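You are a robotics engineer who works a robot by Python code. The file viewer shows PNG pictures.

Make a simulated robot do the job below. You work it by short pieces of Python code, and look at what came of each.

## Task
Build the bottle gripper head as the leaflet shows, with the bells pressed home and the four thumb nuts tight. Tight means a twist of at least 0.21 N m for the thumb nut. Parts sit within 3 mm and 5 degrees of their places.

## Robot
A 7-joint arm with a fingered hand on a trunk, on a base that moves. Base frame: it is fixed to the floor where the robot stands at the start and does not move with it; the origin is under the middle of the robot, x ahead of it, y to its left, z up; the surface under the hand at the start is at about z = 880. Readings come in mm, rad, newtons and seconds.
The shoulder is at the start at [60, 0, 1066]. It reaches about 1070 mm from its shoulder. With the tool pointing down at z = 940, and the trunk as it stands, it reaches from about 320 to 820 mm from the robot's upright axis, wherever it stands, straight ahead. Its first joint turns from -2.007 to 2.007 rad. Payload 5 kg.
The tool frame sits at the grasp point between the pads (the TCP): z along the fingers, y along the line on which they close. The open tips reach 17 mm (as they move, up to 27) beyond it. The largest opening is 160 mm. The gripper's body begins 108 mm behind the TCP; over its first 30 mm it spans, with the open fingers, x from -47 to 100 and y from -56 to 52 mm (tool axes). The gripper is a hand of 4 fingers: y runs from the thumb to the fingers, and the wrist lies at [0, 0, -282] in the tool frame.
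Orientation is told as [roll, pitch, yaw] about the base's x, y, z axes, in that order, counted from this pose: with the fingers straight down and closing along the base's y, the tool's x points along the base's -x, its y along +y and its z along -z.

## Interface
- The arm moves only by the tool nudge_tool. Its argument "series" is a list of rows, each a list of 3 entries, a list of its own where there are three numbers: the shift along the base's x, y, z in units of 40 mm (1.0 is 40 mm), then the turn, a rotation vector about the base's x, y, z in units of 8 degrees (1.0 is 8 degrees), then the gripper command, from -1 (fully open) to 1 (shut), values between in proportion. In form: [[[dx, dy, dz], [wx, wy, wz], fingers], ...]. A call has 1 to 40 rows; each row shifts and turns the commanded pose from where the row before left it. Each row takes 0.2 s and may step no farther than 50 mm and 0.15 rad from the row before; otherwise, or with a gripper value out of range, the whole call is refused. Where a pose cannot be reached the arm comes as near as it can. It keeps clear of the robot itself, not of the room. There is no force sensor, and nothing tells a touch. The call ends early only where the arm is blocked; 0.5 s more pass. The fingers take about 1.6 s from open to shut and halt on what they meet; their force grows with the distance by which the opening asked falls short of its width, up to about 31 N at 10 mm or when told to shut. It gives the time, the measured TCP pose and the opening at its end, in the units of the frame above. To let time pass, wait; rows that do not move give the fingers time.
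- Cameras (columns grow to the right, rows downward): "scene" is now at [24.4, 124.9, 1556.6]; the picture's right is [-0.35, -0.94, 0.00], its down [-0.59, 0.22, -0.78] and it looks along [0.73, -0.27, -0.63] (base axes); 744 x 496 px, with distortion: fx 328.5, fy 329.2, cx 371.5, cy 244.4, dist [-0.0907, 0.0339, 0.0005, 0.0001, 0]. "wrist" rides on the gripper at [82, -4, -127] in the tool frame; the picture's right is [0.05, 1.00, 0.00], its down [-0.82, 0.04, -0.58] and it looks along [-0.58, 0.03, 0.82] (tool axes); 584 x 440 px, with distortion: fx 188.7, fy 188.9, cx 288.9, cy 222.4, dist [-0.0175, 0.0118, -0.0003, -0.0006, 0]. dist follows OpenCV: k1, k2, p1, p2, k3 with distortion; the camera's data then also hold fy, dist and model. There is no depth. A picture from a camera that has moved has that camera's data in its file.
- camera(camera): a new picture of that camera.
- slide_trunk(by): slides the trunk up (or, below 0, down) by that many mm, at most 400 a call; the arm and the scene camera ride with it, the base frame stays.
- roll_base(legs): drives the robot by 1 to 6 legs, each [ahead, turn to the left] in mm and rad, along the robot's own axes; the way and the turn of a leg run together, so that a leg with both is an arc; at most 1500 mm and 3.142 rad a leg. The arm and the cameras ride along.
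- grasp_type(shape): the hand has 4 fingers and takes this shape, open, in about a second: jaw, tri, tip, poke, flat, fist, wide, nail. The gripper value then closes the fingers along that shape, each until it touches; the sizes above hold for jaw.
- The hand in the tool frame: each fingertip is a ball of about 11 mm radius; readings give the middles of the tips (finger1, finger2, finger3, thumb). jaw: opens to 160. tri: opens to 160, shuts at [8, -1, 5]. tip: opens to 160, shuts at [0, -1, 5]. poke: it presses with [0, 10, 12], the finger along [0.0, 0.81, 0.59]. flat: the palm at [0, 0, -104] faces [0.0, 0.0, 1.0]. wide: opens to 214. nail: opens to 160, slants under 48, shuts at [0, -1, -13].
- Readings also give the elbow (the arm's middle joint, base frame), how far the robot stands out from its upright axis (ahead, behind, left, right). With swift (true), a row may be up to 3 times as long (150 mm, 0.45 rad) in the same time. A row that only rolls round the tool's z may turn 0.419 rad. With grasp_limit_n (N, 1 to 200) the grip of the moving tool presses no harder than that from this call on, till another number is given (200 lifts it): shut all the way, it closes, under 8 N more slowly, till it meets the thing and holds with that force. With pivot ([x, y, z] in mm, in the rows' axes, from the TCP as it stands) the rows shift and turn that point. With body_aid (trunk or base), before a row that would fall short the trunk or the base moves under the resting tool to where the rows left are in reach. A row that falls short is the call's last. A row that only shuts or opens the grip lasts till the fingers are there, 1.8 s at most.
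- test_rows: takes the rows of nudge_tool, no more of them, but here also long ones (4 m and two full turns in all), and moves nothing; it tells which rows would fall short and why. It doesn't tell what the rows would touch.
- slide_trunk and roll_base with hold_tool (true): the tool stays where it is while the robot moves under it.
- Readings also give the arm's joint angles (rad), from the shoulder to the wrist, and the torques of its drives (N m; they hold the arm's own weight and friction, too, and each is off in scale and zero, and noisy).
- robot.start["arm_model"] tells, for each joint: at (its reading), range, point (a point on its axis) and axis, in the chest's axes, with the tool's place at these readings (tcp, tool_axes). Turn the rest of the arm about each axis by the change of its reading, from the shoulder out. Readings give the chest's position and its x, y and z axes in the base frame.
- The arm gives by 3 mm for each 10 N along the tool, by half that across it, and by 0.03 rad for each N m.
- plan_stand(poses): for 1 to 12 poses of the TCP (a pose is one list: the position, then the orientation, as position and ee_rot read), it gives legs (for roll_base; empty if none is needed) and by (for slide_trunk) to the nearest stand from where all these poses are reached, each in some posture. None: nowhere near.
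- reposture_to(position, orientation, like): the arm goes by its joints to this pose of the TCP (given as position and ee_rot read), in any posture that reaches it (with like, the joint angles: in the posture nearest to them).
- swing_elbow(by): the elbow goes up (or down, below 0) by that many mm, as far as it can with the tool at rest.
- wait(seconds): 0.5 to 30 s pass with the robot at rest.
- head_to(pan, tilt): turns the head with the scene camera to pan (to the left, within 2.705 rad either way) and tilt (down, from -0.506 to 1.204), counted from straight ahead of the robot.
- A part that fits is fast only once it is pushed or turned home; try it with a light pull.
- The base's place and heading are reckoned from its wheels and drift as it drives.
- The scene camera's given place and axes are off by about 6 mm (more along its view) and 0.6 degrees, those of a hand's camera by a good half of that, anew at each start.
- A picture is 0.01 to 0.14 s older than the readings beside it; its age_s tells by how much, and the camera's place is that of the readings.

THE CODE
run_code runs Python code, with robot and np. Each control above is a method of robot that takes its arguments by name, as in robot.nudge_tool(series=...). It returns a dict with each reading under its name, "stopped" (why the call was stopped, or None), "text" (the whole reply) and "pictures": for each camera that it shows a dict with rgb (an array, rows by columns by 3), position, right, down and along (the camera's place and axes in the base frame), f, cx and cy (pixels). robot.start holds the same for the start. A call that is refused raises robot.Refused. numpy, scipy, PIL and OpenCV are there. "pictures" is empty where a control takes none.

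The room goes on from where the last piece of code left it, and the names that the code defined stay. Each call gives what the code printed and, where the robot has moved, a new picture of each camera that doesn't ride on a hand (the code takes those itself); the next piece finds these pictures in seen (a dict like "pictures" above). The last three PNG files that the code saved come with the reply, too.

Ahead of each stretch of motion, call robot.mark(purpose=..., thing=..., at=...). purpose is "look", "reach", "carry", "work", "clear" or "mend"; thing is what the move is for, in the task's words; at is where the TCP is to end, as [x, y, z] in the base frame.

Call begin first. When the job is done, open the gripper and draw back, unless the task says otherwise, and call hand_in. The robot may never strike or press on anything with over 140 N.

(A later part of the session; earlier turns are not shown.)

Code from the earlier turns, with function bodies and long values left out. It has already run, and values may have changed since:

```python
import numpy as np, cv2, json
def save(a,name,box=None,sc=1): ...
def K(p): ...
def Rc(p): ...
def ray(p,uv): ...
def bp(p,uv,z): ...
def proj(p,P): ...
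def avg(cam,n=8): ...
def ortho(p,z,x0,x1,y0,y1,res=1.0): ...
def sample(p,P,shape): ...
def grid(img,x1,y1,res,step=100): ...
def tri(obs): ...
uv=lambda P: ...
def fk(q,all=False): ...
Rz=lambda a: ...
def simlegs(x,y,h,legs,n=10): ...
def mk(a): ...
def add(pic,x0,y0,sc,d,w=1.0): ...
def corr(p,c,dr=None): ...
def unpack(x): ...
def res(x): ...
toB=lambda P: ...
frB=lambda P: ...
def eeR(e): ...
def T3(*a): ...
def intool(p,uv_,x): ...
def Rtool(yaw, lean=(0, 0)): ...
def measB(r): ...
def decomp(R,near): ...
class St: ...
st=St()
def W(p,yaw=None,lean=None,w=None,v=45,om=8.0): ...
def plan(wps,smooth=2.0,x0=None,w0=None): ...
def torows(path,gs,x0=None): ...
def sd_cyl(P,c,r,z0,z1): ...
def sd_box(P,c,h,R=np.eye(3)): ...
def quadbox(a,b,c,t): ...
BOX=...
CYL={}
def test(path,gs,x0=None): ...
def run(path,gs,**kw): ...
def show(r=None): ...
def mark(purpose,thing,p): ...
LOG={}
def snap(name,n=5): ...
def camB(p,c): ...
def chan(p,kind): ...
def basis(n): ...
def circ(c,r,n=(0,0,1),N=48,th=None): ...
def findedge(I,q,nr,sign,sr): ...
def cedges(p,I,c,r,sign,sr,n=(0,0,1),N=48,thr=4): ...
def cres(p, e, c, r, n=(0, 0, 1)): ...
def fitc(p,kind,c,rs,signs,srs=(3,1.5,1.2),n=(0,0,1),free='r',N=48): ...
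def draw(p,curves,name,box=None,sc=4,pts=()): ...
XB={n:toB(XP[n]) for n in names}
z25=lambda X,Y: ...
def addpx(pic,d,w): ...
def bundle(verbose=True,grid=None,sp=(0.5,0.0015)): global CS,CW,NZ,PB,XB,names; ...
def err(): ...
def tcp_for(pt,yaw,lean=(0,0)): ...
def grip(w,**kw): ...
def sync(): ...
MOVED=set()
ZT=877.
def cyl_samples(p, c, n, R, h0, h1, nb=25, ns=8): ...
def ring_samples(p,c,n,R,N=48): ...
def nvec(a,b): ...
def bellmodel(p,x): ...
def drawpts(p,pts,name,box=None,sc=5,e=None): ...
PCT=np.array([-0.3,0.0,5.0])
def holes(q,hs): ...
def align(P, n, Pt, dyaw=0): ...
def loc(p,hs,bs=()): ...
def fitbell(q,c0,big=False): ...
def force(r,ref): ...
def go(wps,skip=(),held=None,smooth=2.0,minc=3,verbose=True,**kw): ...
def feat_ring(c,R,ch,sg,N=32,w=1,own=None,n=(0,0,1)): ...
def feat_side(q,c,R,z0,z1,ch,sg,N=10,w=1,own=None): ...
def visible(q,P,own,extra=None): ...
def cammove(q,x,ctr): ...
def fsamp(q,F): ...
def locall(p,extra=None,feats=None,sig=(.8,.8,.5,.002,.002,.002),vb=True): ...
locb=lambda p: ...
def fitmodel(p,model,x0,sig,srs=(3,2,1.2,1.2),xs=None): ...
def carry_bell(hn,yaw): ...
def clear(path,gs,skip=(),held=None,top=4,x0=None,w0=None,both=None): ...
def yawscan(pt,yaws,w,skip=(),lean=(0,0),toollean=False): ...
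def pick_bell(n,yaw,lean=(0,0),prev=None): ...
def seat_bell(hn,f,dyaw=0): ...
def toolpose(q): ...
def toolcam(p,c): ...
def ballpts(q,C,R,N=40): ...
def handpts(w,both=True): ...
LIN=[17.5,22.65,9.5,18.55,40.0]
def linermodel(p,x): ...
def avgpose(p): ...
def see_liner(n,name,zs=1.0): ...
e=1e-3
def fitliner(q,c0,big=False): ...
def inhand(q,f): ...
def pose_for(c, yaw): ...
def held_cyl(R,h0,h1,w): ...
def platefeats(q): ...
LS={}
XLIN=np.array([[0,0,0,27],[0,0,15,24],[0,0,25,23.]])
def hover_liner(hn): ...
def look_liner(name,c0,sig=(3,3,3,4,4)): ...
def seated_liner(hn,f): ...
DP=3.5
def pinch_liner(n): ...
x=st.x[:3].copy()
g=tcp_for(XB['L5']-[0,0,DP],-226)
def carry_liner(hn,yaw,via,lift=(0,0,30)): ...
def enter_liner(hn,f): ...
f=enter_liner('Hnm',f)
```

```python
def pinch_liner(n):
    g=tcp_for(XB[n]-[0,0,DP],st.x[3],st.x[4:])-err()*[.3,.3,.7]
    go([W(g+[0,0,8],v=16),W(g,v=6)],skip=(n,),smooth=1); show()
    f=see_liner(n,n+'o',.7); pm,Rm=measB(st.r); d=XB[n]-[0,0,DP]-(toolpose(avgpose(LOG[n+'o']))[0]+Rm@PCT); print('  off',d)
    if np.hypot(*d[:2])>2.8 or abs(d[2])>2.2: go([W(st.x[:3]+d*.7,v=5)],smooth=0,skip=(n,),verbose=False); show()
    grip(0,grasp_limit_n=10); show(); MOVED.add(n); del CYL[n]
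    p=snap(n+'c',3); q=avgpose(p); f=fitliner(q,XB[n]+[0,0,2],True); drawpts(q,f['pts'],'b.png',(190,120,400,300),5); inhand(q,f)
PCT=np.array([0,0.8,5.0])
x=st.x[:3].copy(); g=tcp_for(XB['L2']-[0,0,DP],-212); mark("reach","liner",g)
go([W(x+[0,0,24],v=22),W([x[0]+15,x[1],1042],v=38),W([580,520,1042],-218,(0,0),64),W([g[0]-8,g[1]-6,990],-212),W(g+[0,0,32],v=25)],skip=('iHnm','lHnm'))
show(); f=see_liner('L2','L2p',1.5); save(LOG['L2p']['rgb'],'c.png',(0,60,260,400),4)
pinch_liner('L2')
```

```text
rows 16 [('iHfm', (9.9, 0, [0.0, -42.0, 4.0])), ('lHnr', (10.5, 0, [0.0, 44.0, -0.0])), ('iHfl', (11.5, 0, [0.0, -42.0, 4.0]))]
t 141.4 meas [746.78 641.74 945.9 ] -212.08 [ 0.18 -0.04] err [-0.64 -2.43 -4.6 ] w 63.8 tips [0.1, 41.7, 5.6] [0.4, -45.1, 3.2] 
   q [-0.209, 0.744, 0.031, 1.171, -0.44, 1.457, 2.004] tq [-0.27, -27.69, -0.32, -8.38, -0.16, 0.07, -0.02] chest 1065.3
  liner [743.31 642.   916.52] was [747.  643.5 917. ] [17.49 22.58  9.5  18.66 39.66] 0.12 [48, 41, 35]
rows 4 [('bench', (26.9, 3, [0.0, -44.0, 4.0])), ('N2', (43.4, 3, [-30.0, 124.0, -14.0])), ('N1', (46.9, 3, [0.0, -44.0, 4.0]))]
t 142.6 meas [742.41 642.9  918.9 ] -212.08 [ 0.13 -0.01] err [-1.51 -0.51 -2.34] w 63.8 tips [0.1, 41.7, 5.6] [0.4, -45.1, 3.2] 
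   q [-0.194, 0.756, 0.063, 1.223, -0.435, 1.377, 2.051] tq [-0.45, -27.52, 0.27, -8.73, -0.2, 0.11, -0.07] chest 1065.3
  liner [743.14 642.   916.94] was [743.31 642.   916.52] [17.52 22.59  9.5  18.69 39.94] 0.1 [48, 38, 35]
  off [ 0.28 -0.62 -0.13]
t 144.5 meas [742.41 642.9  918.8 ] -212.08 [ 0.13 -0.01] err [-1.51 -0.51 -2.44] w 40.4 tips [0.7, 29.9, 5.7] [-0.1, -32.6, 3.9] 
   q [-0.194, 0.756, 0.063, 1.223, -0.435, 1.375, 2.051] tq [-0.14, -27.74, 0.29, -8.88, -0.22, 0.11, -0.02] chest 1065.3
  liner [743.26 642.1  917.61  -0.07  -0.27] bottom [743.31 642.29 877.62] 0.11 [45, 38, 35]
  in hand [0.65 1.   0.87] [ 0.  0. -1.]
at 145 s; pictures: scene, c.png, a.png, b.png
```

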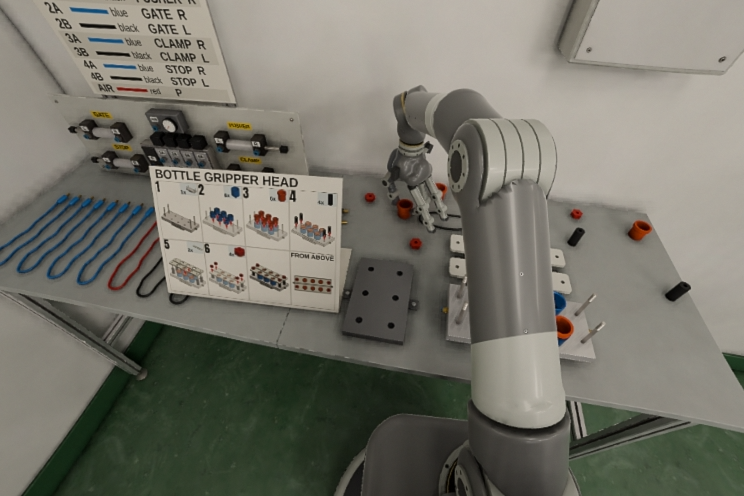

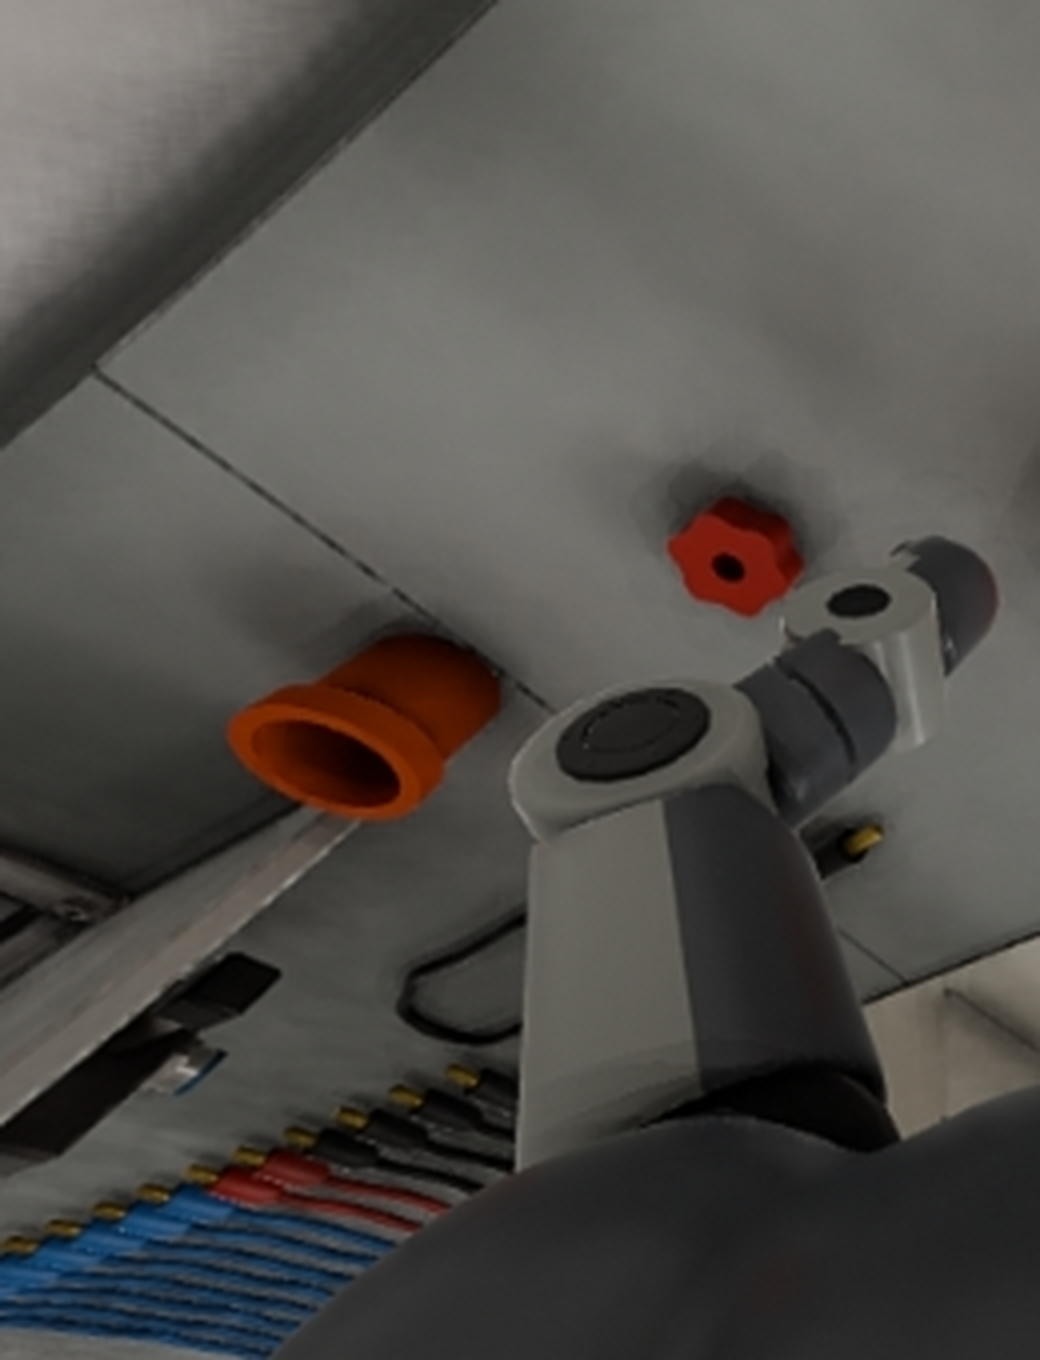

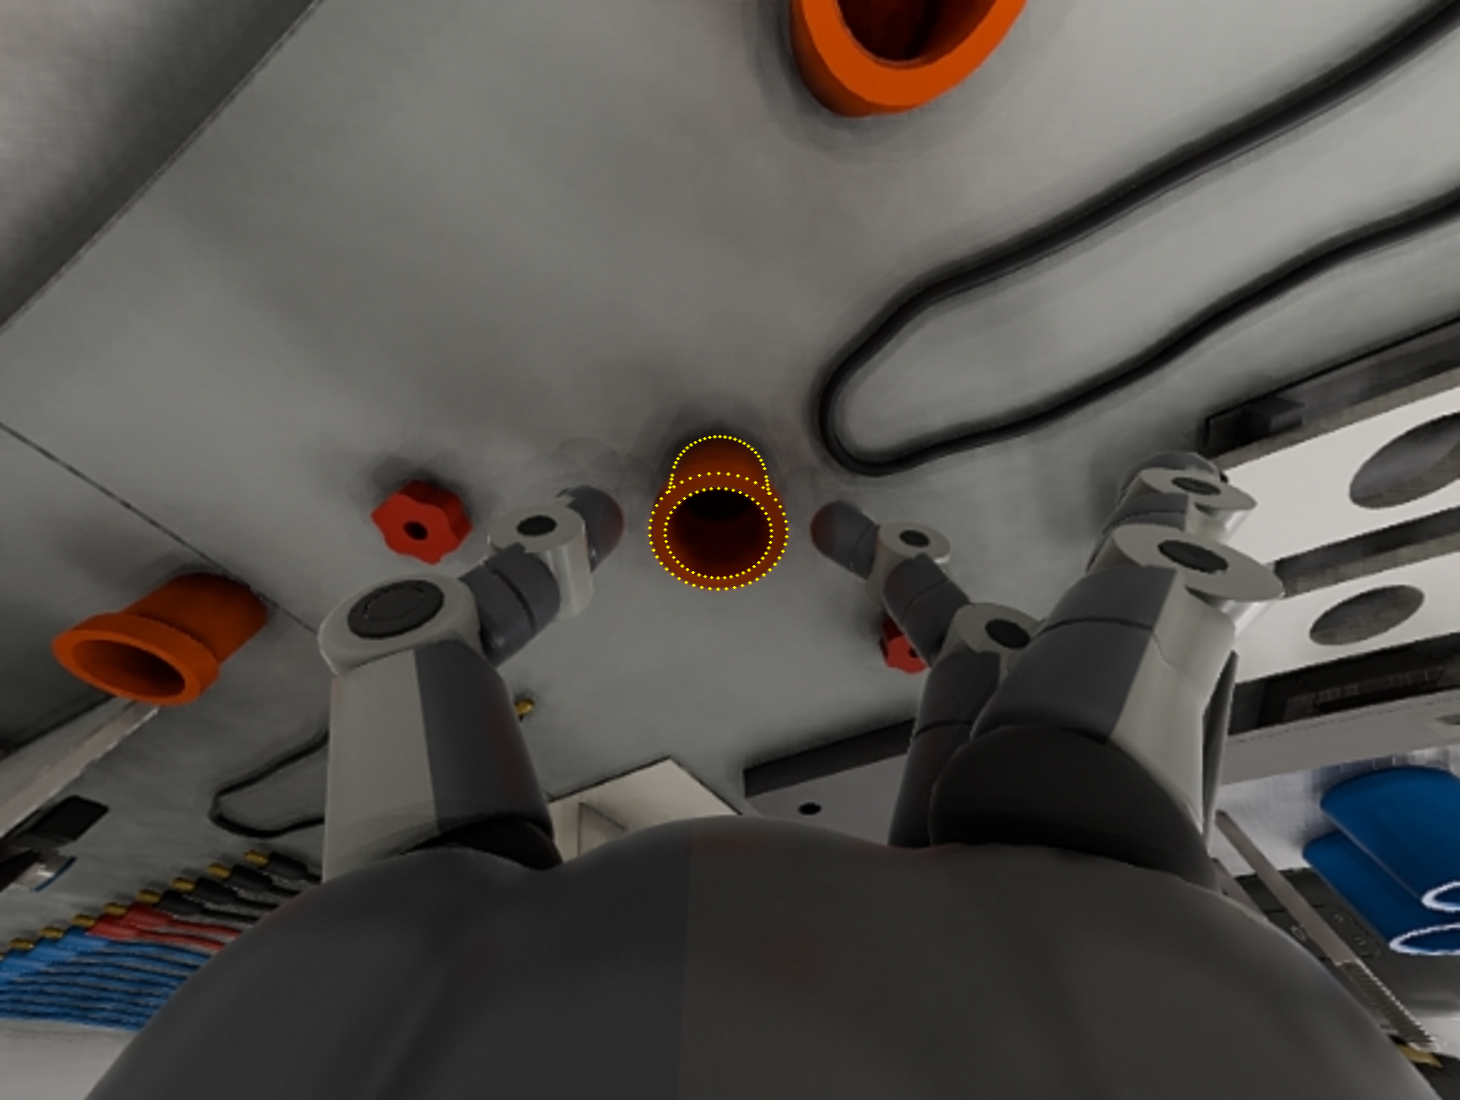

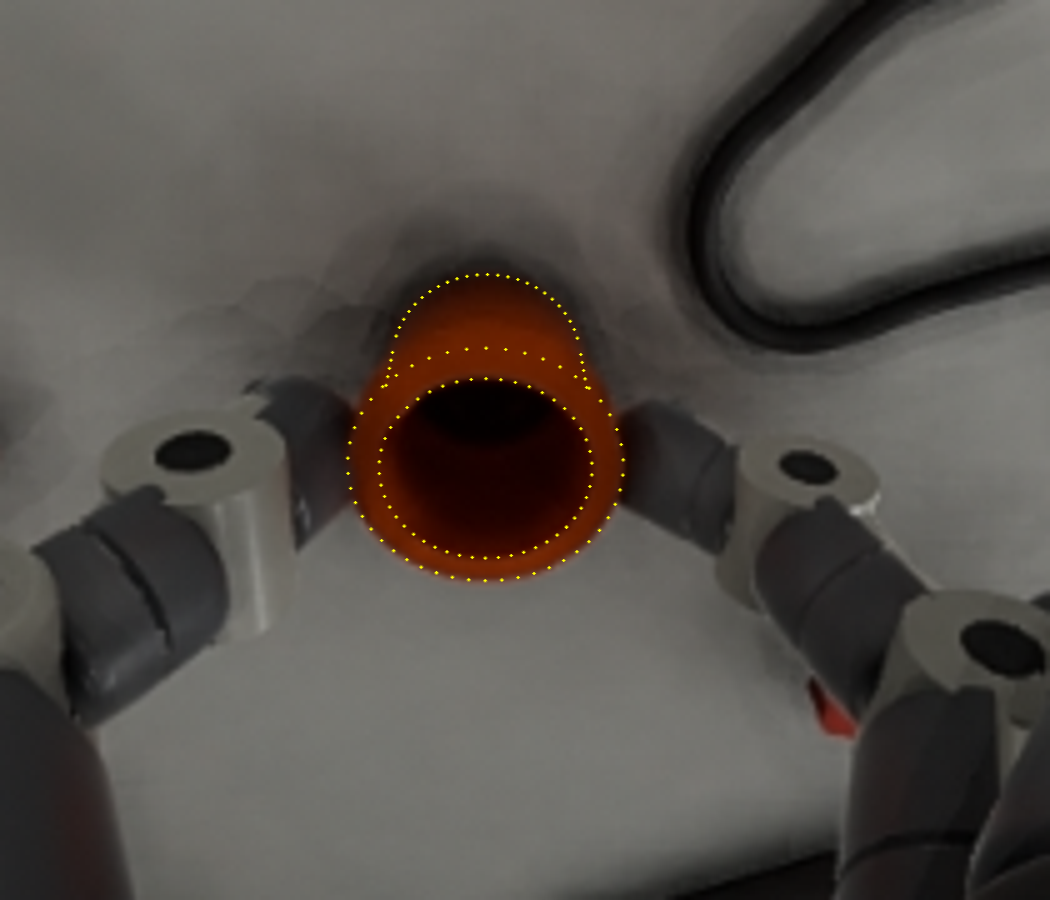

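```python
f=carry_liner('Hnl',-226,[W([700,590,1000],v=40),W([520,435,1052])])
assert np.hypot(*(f['tip'][:2]-XB['Hnl'][:2]))<4 and f['rms']<0.3
f=enter_liner('Hnl',f)
q=avgpose(LOG['L2p']); q2=avgpose(LOG['L2o'])
print('back edge',bp(q,[(490/4,60+2/4),(100/4,60+362/4),(2/4,60+445/4)],ZT))
print('L1',bp(q,(325/4,60+758/4),917),bp(q2,z25(128,666),917),'N1',bp(q,(729/4-.4,60+568/4-.4),894),bp(q2,z25(416,530),894))
def tr(*a):
    X,e_=tri([(p,np.array(u,float)) for p,u in a]); return X.round(1),[x.tolist() for x in e_]
print('knob',tr((q,(240/4,60+980/4)),(q2,z25(80,815)),(PB['W2'],(230+1303/4,90+900/4)),(PB['S0'],(255,179))))
```

```text
[ 394.86  432.52 1012.87] [0.14 0.15]
rows 17 [('iHnl', (10.5, 16, [-11.0, 1.0, 34.0])), ('lHnm', (23.1, 16, [9.0, 9.0, 34.0])), ('iHnm', (26.4, 16, [9.0, 9.0, 34.0]))]
t 148.3 meas [ 393.08  430.01 1010.9 ] -226.0 [ 0.12 -0.04] err [-1.78 -2.51 -1.97] w 40.4 tips [0.7, 29.9, 5.7] [-0.1, -32.6, 3.9] 
   q [0.079, -0.281, -0.047, 2.356, -0.361, 1.255, 1.962] tq [-0.56, -6.7, -0.35, -8.7, -0.15, 0.06, 0.0] chest 1065.3
  loc [-0.15  0.45 -0.19] [-0.55 -0.02 -0.84] sd [0.13 0.12 0.21] 0.29 [9, 10, 32, 24, 32, 31, 29, 28, 32, 32, 13, 13, 5, 16]
  liner [ 393.01  430.43 1010.24    0.1     0.08] bottom [392.94 430.37 970.24] 0.11 [48, 40, 35]
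  in hand [1.17 1.01 0.07] [-0. -0. -1.]
  target [394.58 431.35] et [-1.93 -0.55 -2.56]
t 149.7 meas [394.11 430.84 995.6 ] -226.0 [ 0.2  -0.13] err [-1.74 -2.45 -1.53] w 40.4 tips [0.7, 29.9, 5.7] [-0.1, -32.6, 3.9] 
   q [0.08, -0.253, -0.044, 2.379, -0.339, 1.196, 1.983] tq [-0.12, -7.55, -0.4, -8.21, -0.13, 0.02, 0.02] chest 1065.3
  loc [-0.14  1.62 -0.73] [ 0.78  0.4  -0.83] sd [0.11 0.09 0.2 ] 0.27 [6, 32, 25, 32, 29, 31, 30, 32, 32, 12, 11, 16]
  top [395.05 431.38 993.62   0.3   -0.16] [0.22 0.21 0.47 0.48 0.49] tcp [395.17 432.73 994.2 ]
t 150.5 meas [395.68 431.97 985.6 ] -226.0 [ 0.12 -0.04] err [ 0.21 -1.3  -0.91] w 40.4 tips [0.7, 29.9, 5.7] [-0.1, -32.6, 3.9] 
   q [0.08, -0.239, -0.044, 2.395, -0.325, 1.157, 1.995] tq [-0.08, -7.62, -0.2, -8.26, -0.06, 0.04, 0.01] chest 1065.3
  loc [ 0.11  0.72 -0.58] [-0.07  0.35 -1.53] sd [0.09 0.08 0.19] 0.29 [3, 32, 25, 32, 30, 27, 32, 32, 32, 11, 9, 15]
  top [395.18 431.69 983.16   0.75  -0.65] [0.23 0.21 0.49 0.51 0.49] tcp [395.39 433.02 984.03]
t 151.4 meas [393.69 432.16 975.4 ] -226.0 [ 0.2  -0.13] err [-1.31 -0.83 -0.95] w 40.3 tips [0.7, 29.9, 5.7] [-0.1, -32.6, 3.9] 
   q [0.082, -0.227, -0.042, 2.414, -0.314, 1.121, 2.005] tq [0.08, -7.78, -0.44, -8.07, -0.22, 0.17, -0.05] chest 1065.3
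  loc [-1.63  0.88 -1.39] [ 1.34  0.73 -1.29] sd [0.08 0.07 0.18] 0.27 [0, 32, 28, 32, 32, 30, 30, 32, 32, 9, 7, 16]
  top [393.85 431.92 973.15   0.53  -0.38] [0.23 0.21 0.49 0.5  0.49] tcp [394.13 433.11 974.11]
  loc [-1.59  0.84 -1.39] [ 1.07  0.84 -1.04] sd [0.08 0.07 0.18] 0.27 [1, 32, 27, 32, 31, 29, 30, 32, 31, 9, 7, 3, 13]
  top [393.17 432.59 970.51   0.52  -0.53] [0.21 0.21 0.47 0.49 0.48] tcp [393.91 433.1  974.36]
back edge [[900.73 705.1  877.  ]
 [903.67 854.21 877.  ]
 [904.63 900.79 877.  ]]
L1 [805.55 880.02 917.  ] [805.88 881.62 917.  ] N1 [789.69 749.77 894.  ] [789.89 749.88 894.  ]
knob (array([ 762.6, 1022.2,  924.8]), [[-9.7, 3.1], [-9.2, 2.2], [10.4, -3.9], [5.4, 1.3]])
at 153 s; pictures: scene, a.png, b.png
```

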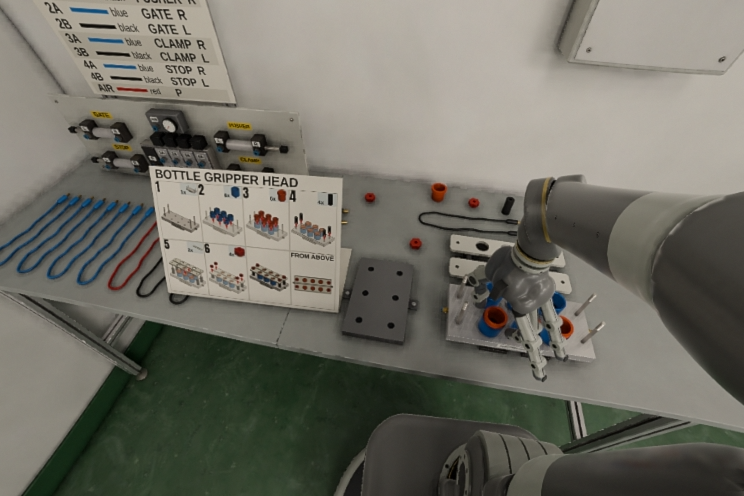

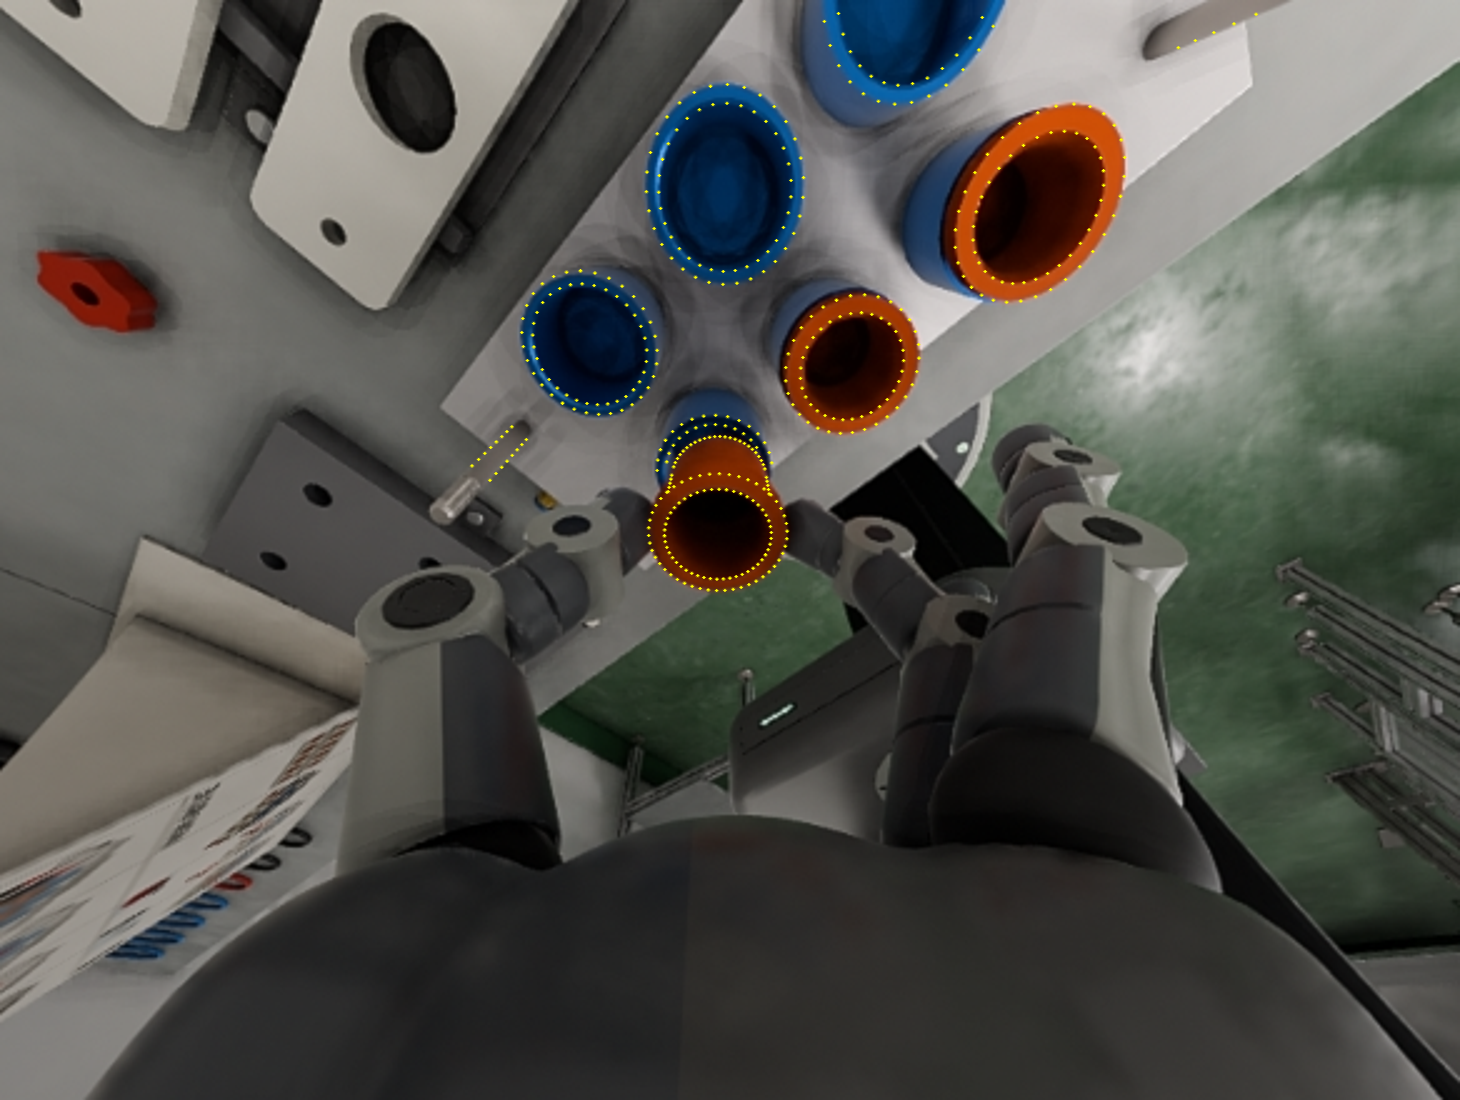

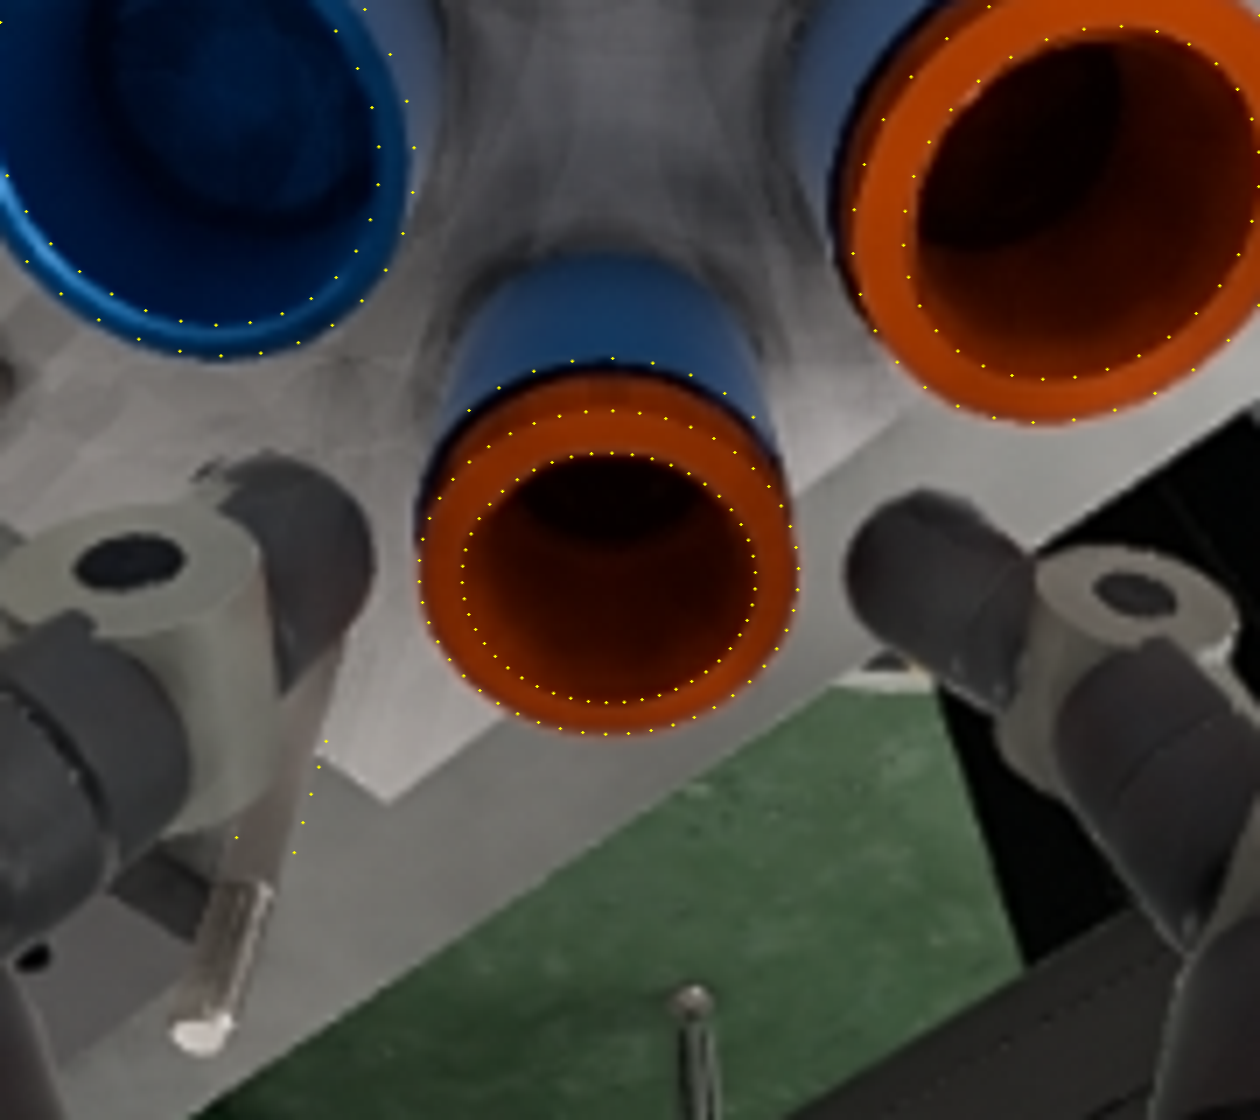

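```python
for k in LS: LS[k]=np.r_[XB[k][:2],971.2]
def seated_liner(hn,f):
    LS[hn]=np.r_[XB[hn][:2],971.2]; CYL['l'+hn]=[XB[hn][:2].copy(),22.9,961,971.3]
XB['L1'][:]=[805.7,881,917]; CYL['L1'][0]=XB['L1'][:2].copy(); BOX['wall'][0][0]=900+55
def tl(yaw,a): return (Rz(np.radians(yaw))@[a,0,0])[:2]     # a>0: wrist leans away from the camera's side
print(yawscan(np.r_[XB['Hfl'][:2],968],range(-150,-115,5),58,skip=('iHfl',),lean=(16,0),toollean=True))
yaw=-214; l=tl(yaw,16); print(l)
x=st.x[:3].copy(); g=tcp_for(XB['L6']-[0,0,DP],yaw,l); mark("reach","liner",g)
go([W(x+[0,0,24],v=22),W([x[0]+18,x[1]-5,1042],v=38),W([540,250,1046],-220,l*.4,64),W([g[0]-25,g[1]+20,990],yaw,l),W(g+[-5,3,32],v=25)],skip=('iHnl','lHnl'))
show(); f=see_liner('L6','L6p',1.5)
```

```text
-150:1iHfm -145:5iHfm -140:8iHfm -135:7lHnl -130:3lHnl -125:-1lHnl -120:-4lHnl
[-13.26   8.95]
rows 19 [('iHfl', (12.7, 0, [0.0, -42.0, 4.0])), ('lHnm', (12.7, 0, [0.0, 44.0, -0.0])), ('Tfl', (13.8, 0, [0.0, -61.0, -42.0]))]
t 157.2 meas [773.87 -24.44 949.1 ] -213.83 [-13.18   8.63] err [-0.43 -3.87 -1.21] w 63.2 tips [0.0, 42.3, 5.9] [0.3, -43.5, 3.6] 
   q [0.595, 1.054, -0.246, 0.639, -0.155, 1.407, 1.065] tq [-0.45, -32.18, -2.84, -9.18, -0.07, -0.37, 0.02] chest 1065.3
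  liner [777.72 -24.99 918.61] was [780. -25. 917.] [17.46 22.54  9.5  18.75 40.05] 0.19 [41, 48, 35]
at 157 s; pictures: scene, a.png
```

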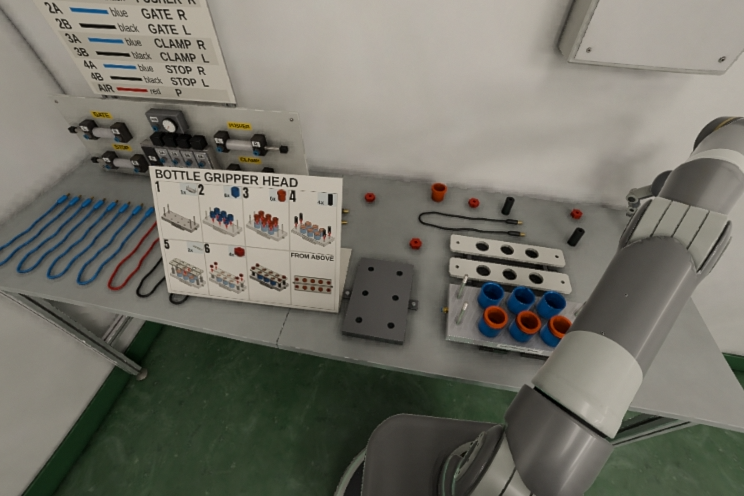

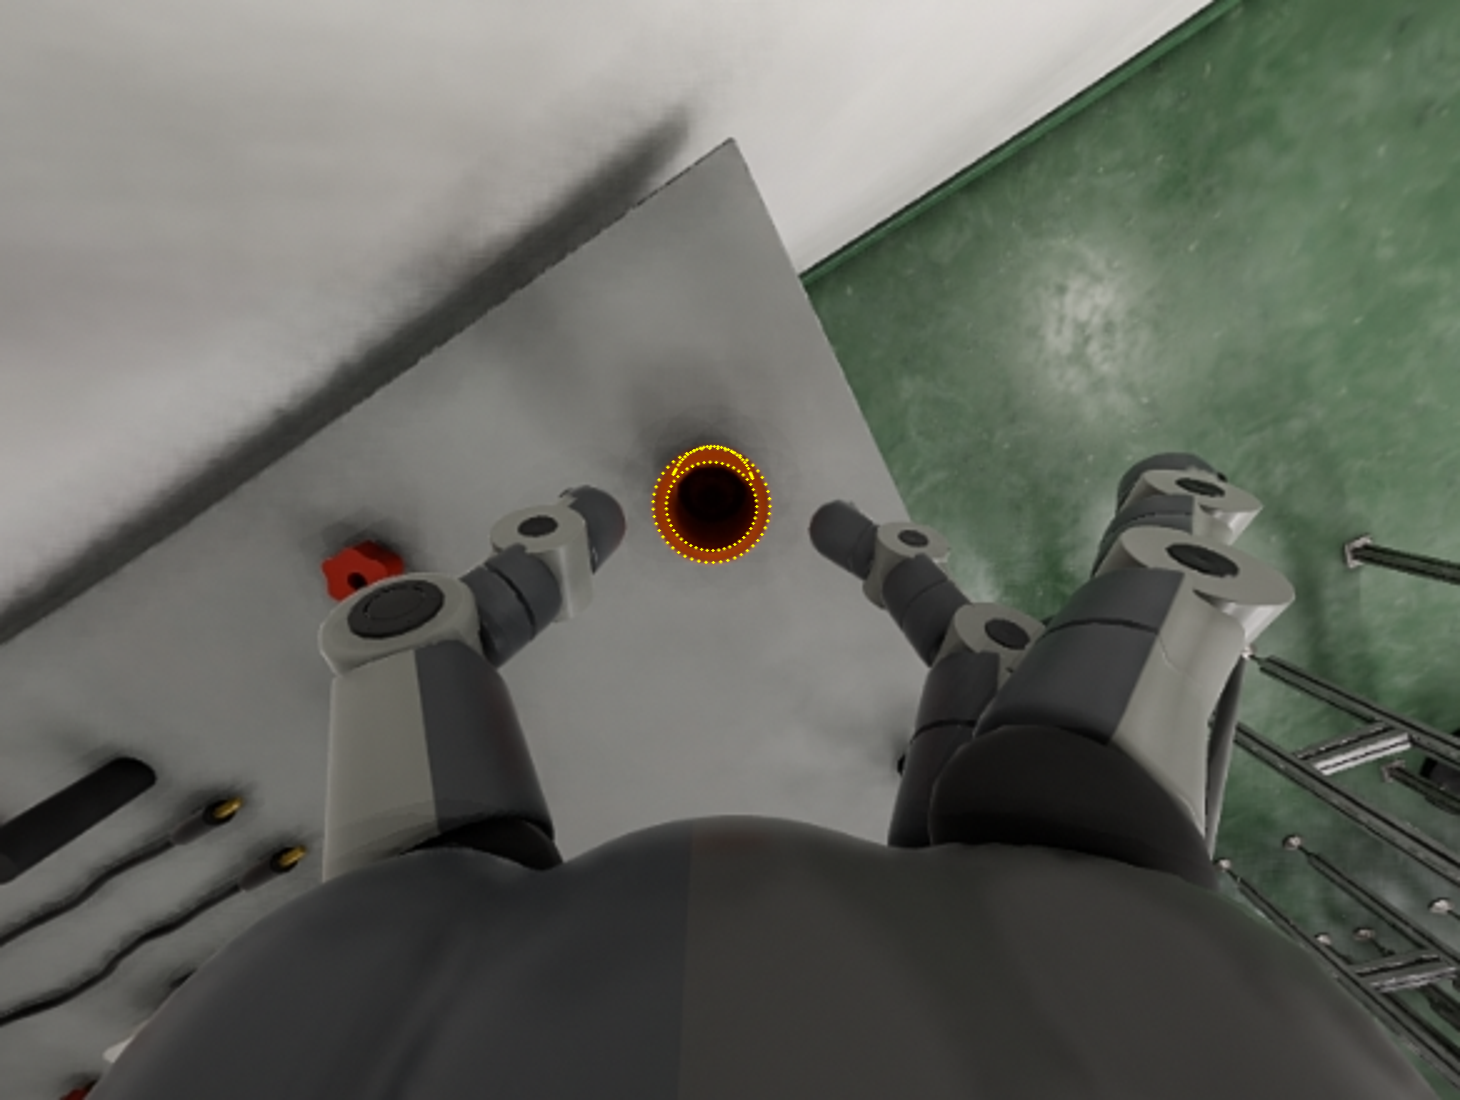

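```python
from matplotlib.path import Path as MPath
```

```text
Traceback (most recent call last):
  File "code57", line 2, in <module>
    from matplotlib.path import Path as MPath
ModuleNotFoundError: No module named 'matplotlib'
at 157 s; pictures: none, as the robot has not moved
```

```python
_lm=linermodel
TOPONLY=[False]
def linermodel(p,x):
    m=_lm(p,x); return m[:2] if TOPONLY[0] else m
TOPONLY[0]=True
XB['L6'][2]=917.3
pinch_liner('L6')
save(np.clip(255*(LOG['L6c']['rgb']/255.)**0.55,0,255).astype(np.uint8),'c.png',(240,160,340,260),10)
```

```text
rows 4 [('bench', (25.3, 3, [0.0, -44.0, 4.0])), ('wall', (60.3, 3, [82.0, -4.0, -127.0])), ('wallbox', (69.0, 0, [0.0, 0.0, -290.0]))]
t 158.2 meas [775.45 -24.8  918.8 ] -213.83 [-13.18   8.63] err [-1.71 -2.41 -0.65] w 63.2 tips [0.0, 42.3, 5.9] [0.3, -43.5, 3.6] 
   q [0.592, 1.068, -0.237, 0.689, -0.129, 1.328, 1.087] tq [-0.04, -32.49, -3.2, -9.09, -0.03, -0.36, -0.02] chest 1065.3
  liner [777.32 -25.53 917.32] was [777.72 -24.99 917.3 ] [17.57 22.64  9.5  18.55 40.  ] 0.1 [42, 48]
  off [ 1.41  0.82 -0.14]
t 159.9 meas [775.45 -24.94 918.9 ] -213.83 [-13.18   8.63] err [-1.71 -2.55 -0.55] w 39.7 tips [-0.2, 28.9, 6.7] [0.1, -34.4, 3.9] 
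   q [0.592, 1.066, -0.237, 0.691, -0.129, 1.326, 1.087] tq [-0.39, -32.09, -3.3, -9.23, -0.13, -0.33, -0.07] chest 1065.3
  liner [777.09 -26.46 917.56   0.9   -0.06] bottom [776.46 -26.42 877.57] 0.12 [41, 48]
  in hand [1.84 0.09 1.87] [ 0.29 -0.01 -0.96]
at 160 s; pictures: scene, a.png, b.png, c.png
```

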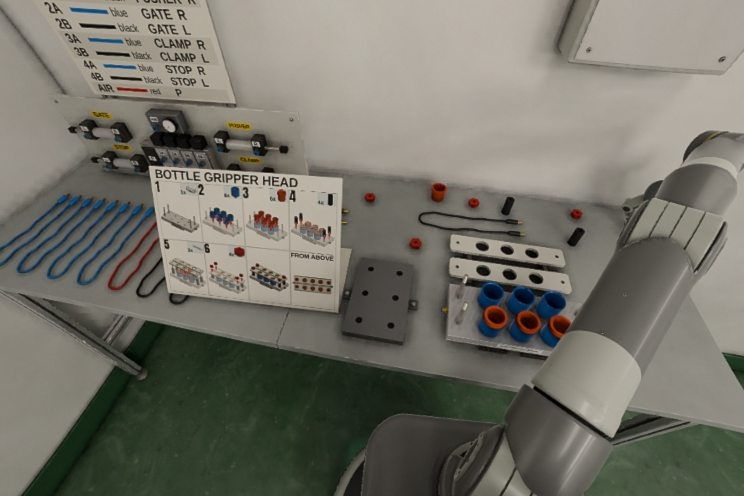

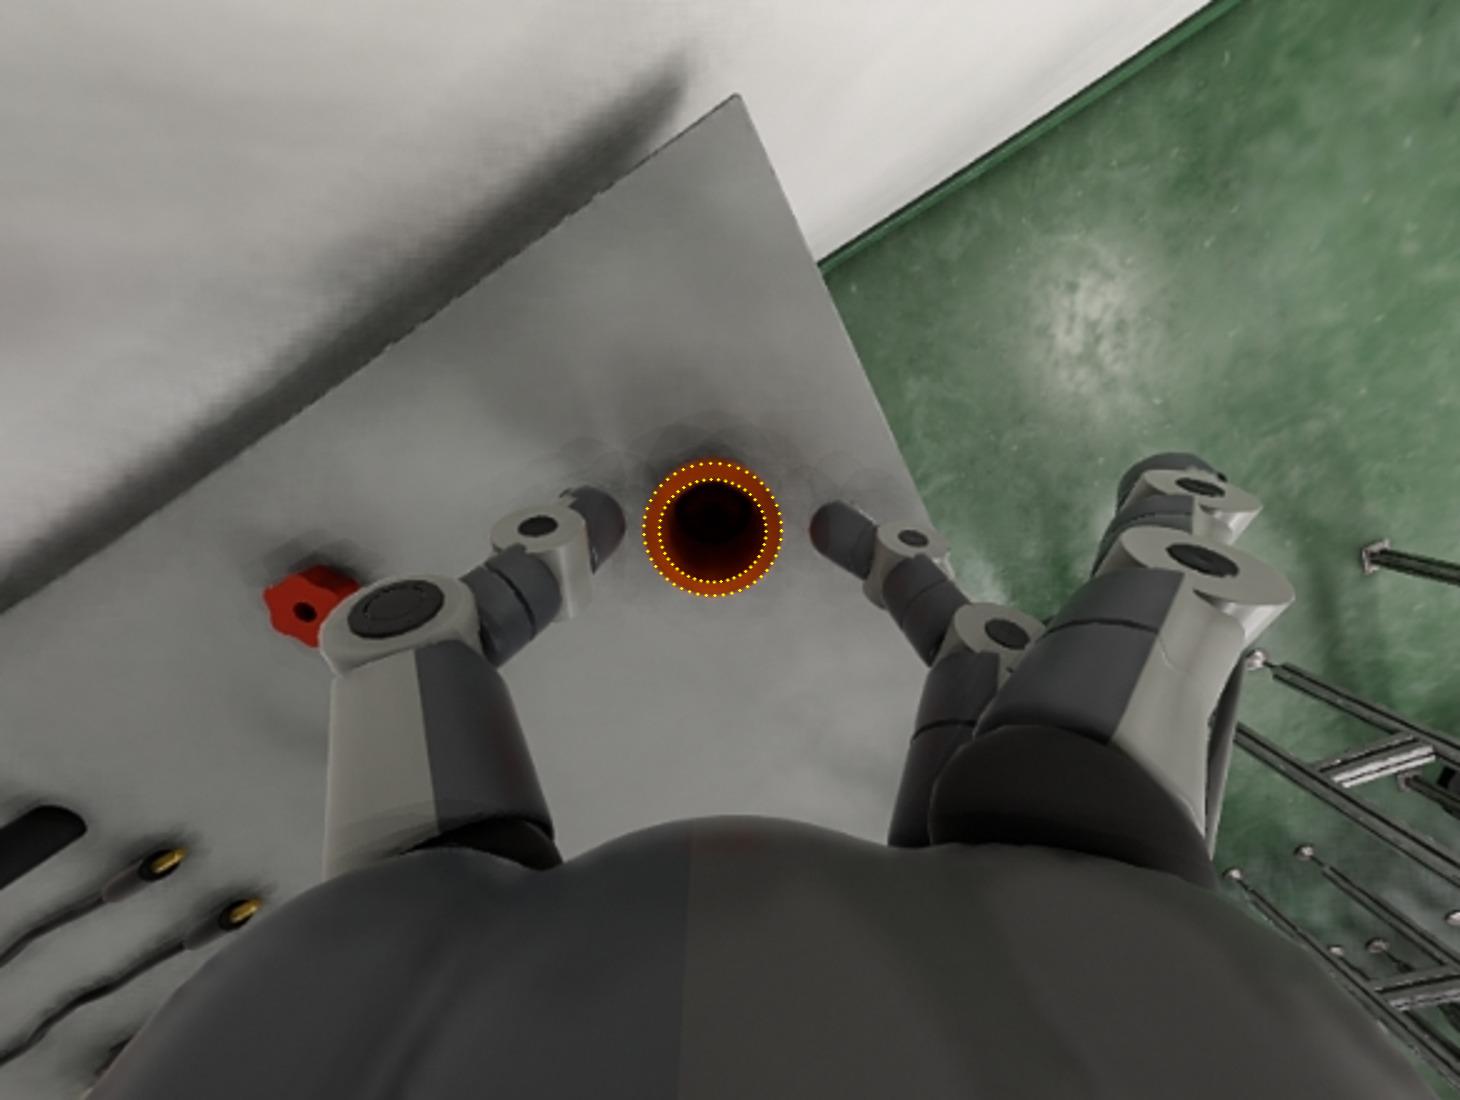

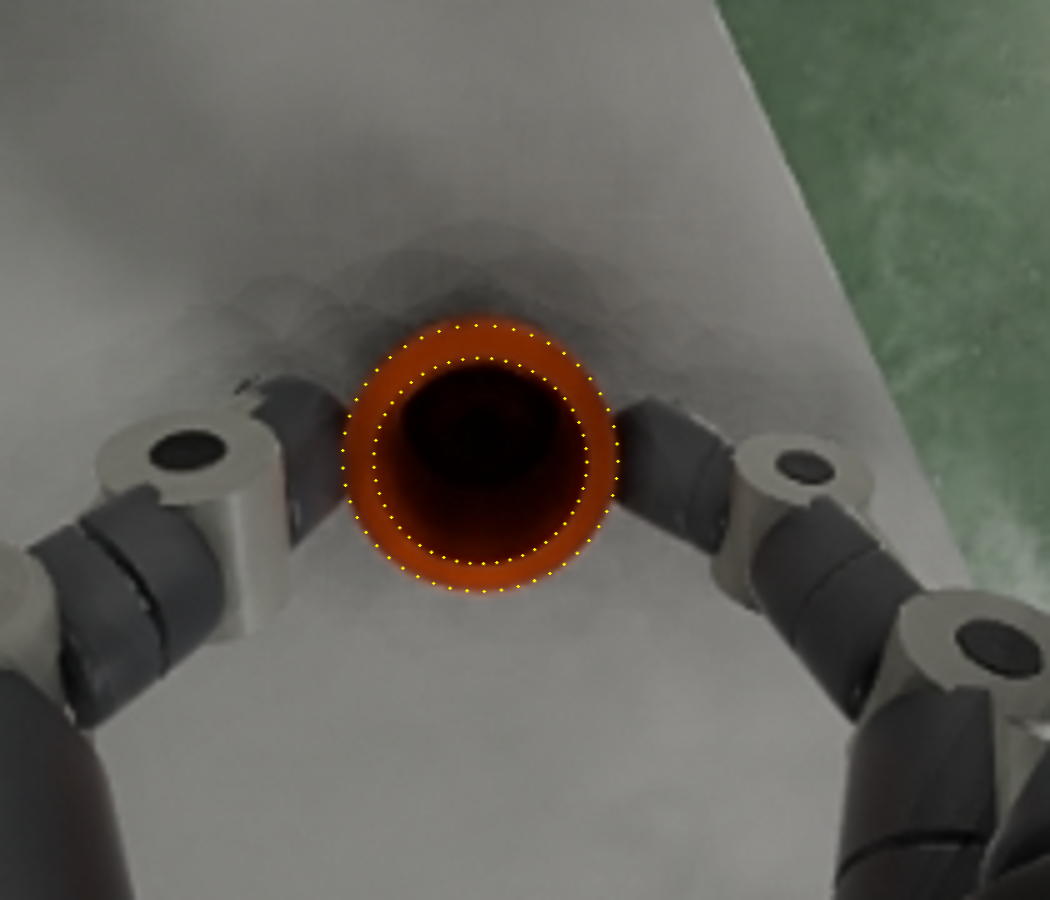

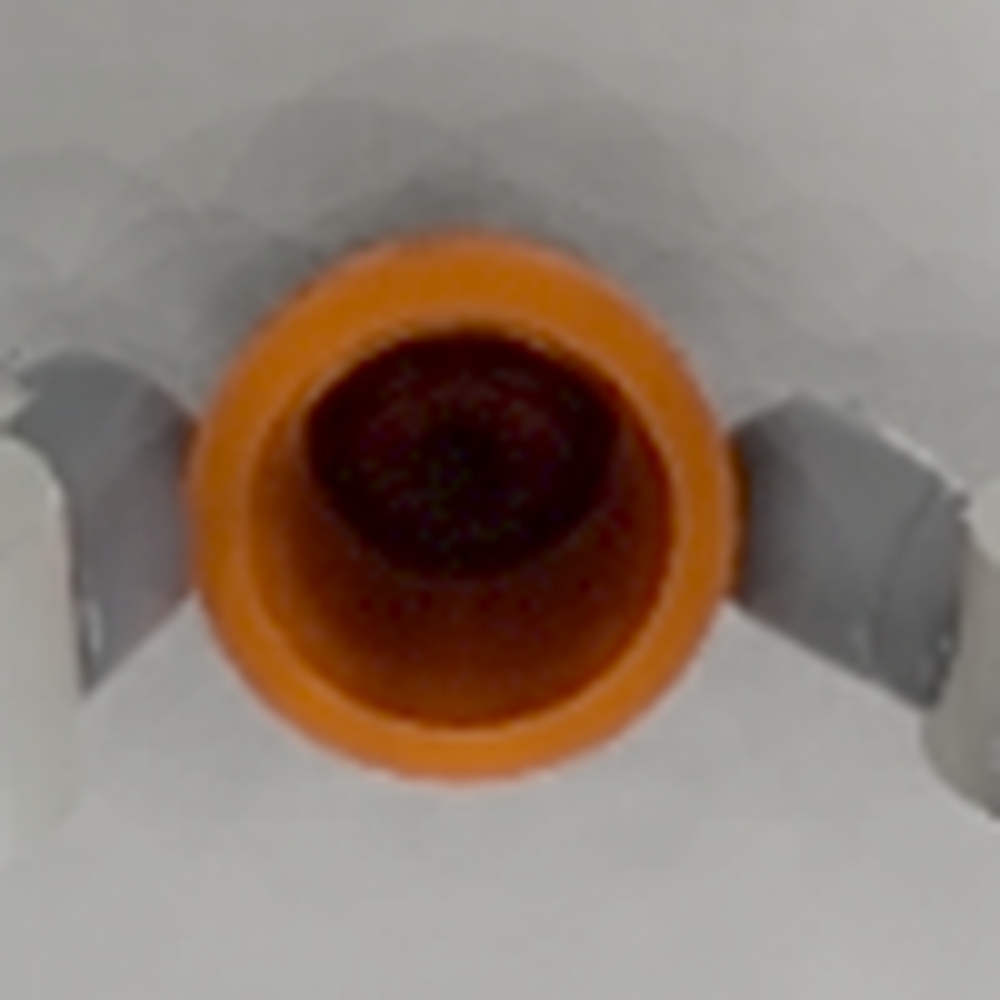

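```python
Rm=toolpose(avgpose(LOG['L6c']))[1]; HN0=Rm.T@nvec(0.3,0); st.hn=HN0.copy()
def hover_liner(hn):
    p=snap('l'+hn+'h',4); q=locall(p,XLIN); pm,Rm=toolpose(q); n0=Rm@st.hn; t0=np.degrees(np.arctan2(n0[:2],n0[2])); s=0.6 if TOPONLY[0] else 5
    f=fitmodel(q,linermodel,np.r_[pm+Rm@st.hc,t0,LIN],[3,3,1.5,s,s,.15,.1,e,.1,.2],srs=(4,2,1.2,1.2))
    f['c']=f['x'][:3]; f['ax']=nvec(*f['x'][3:5]); f['tip']=f['c']-40*f['ax']; print('  liner',f['x'][:5],'bottom',f['tip'],round(f['rms'],2),f['n'])
    inhand(q,f); f['et']=pm-st.x[:3]; print('  target',XB[hn][:2],'et',f['et'])
    drawpts(q,np.vstack([q['pts'],f['pts']]),'a.png',None,2.5); return f
l1=pose_for([0,0,0],-200)[1]; l2=pose_for([0,0,0],-150)[1]
f=carry_liner('Hfl',-139,[W([720,50,1010],-200,l1,v=40),W([520,350,1052],-150,l2)],lift=(-6,4,28))
save(np.clip(255*(LOG['lHflh']['rgb']/255.)**0.55,0,255).astype(np.uint8),'c.png',(240,160,340,260),10)
```

```text
[ 456.84  428.77 1013.29] [-12.02 -10.74]
rows 20 [('iHfl', (10.5, 19, [-19.0, 0.0, 30.0])), ('lHnl', (23.2, 19, [-15.0, -8.0, 31.0])), ('iHfm', (26.4, 19, [-15.0, 9.0, 31.0]))]
t 164.4 meas [ 455.14  428.6  1011.2 ] -139.34 [-12.2  -10.77] err [-1.7  -0.17 -2.09] w 39.4 tips [-0.2, 28.9, 6.7] [0.0, -33.2, 3.6] 
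   q [0.424, -0.234, 0.099, 2.347, 0.054, 1.051, 0.112] tq [-1.08, -7.77, -0.42, -8.59, 0.53, -0.13, -0.06] chest 1065.2
  loc [-1.25 -0.89 -0.08] [-1.51  0.18 -1.57] sd [0.19 0.24 0.3 ] 0.3 [12, 13, 32, 32, 22, 30, 10, 10, 5, 10, 11]
  liner [ 455.37  429.78 1008.64    0.27    0.07] bottom [455.18 429.73 968.64] 0.11 [33, 48]
  in hand [2.45 0.31 1.51] [ 0.28 -0.   -0.96]
  target [458.62 430.2 ] et [-3.78 -0.57 -3.88]
at 164 s; pictures: scene, a.png, c.png
```

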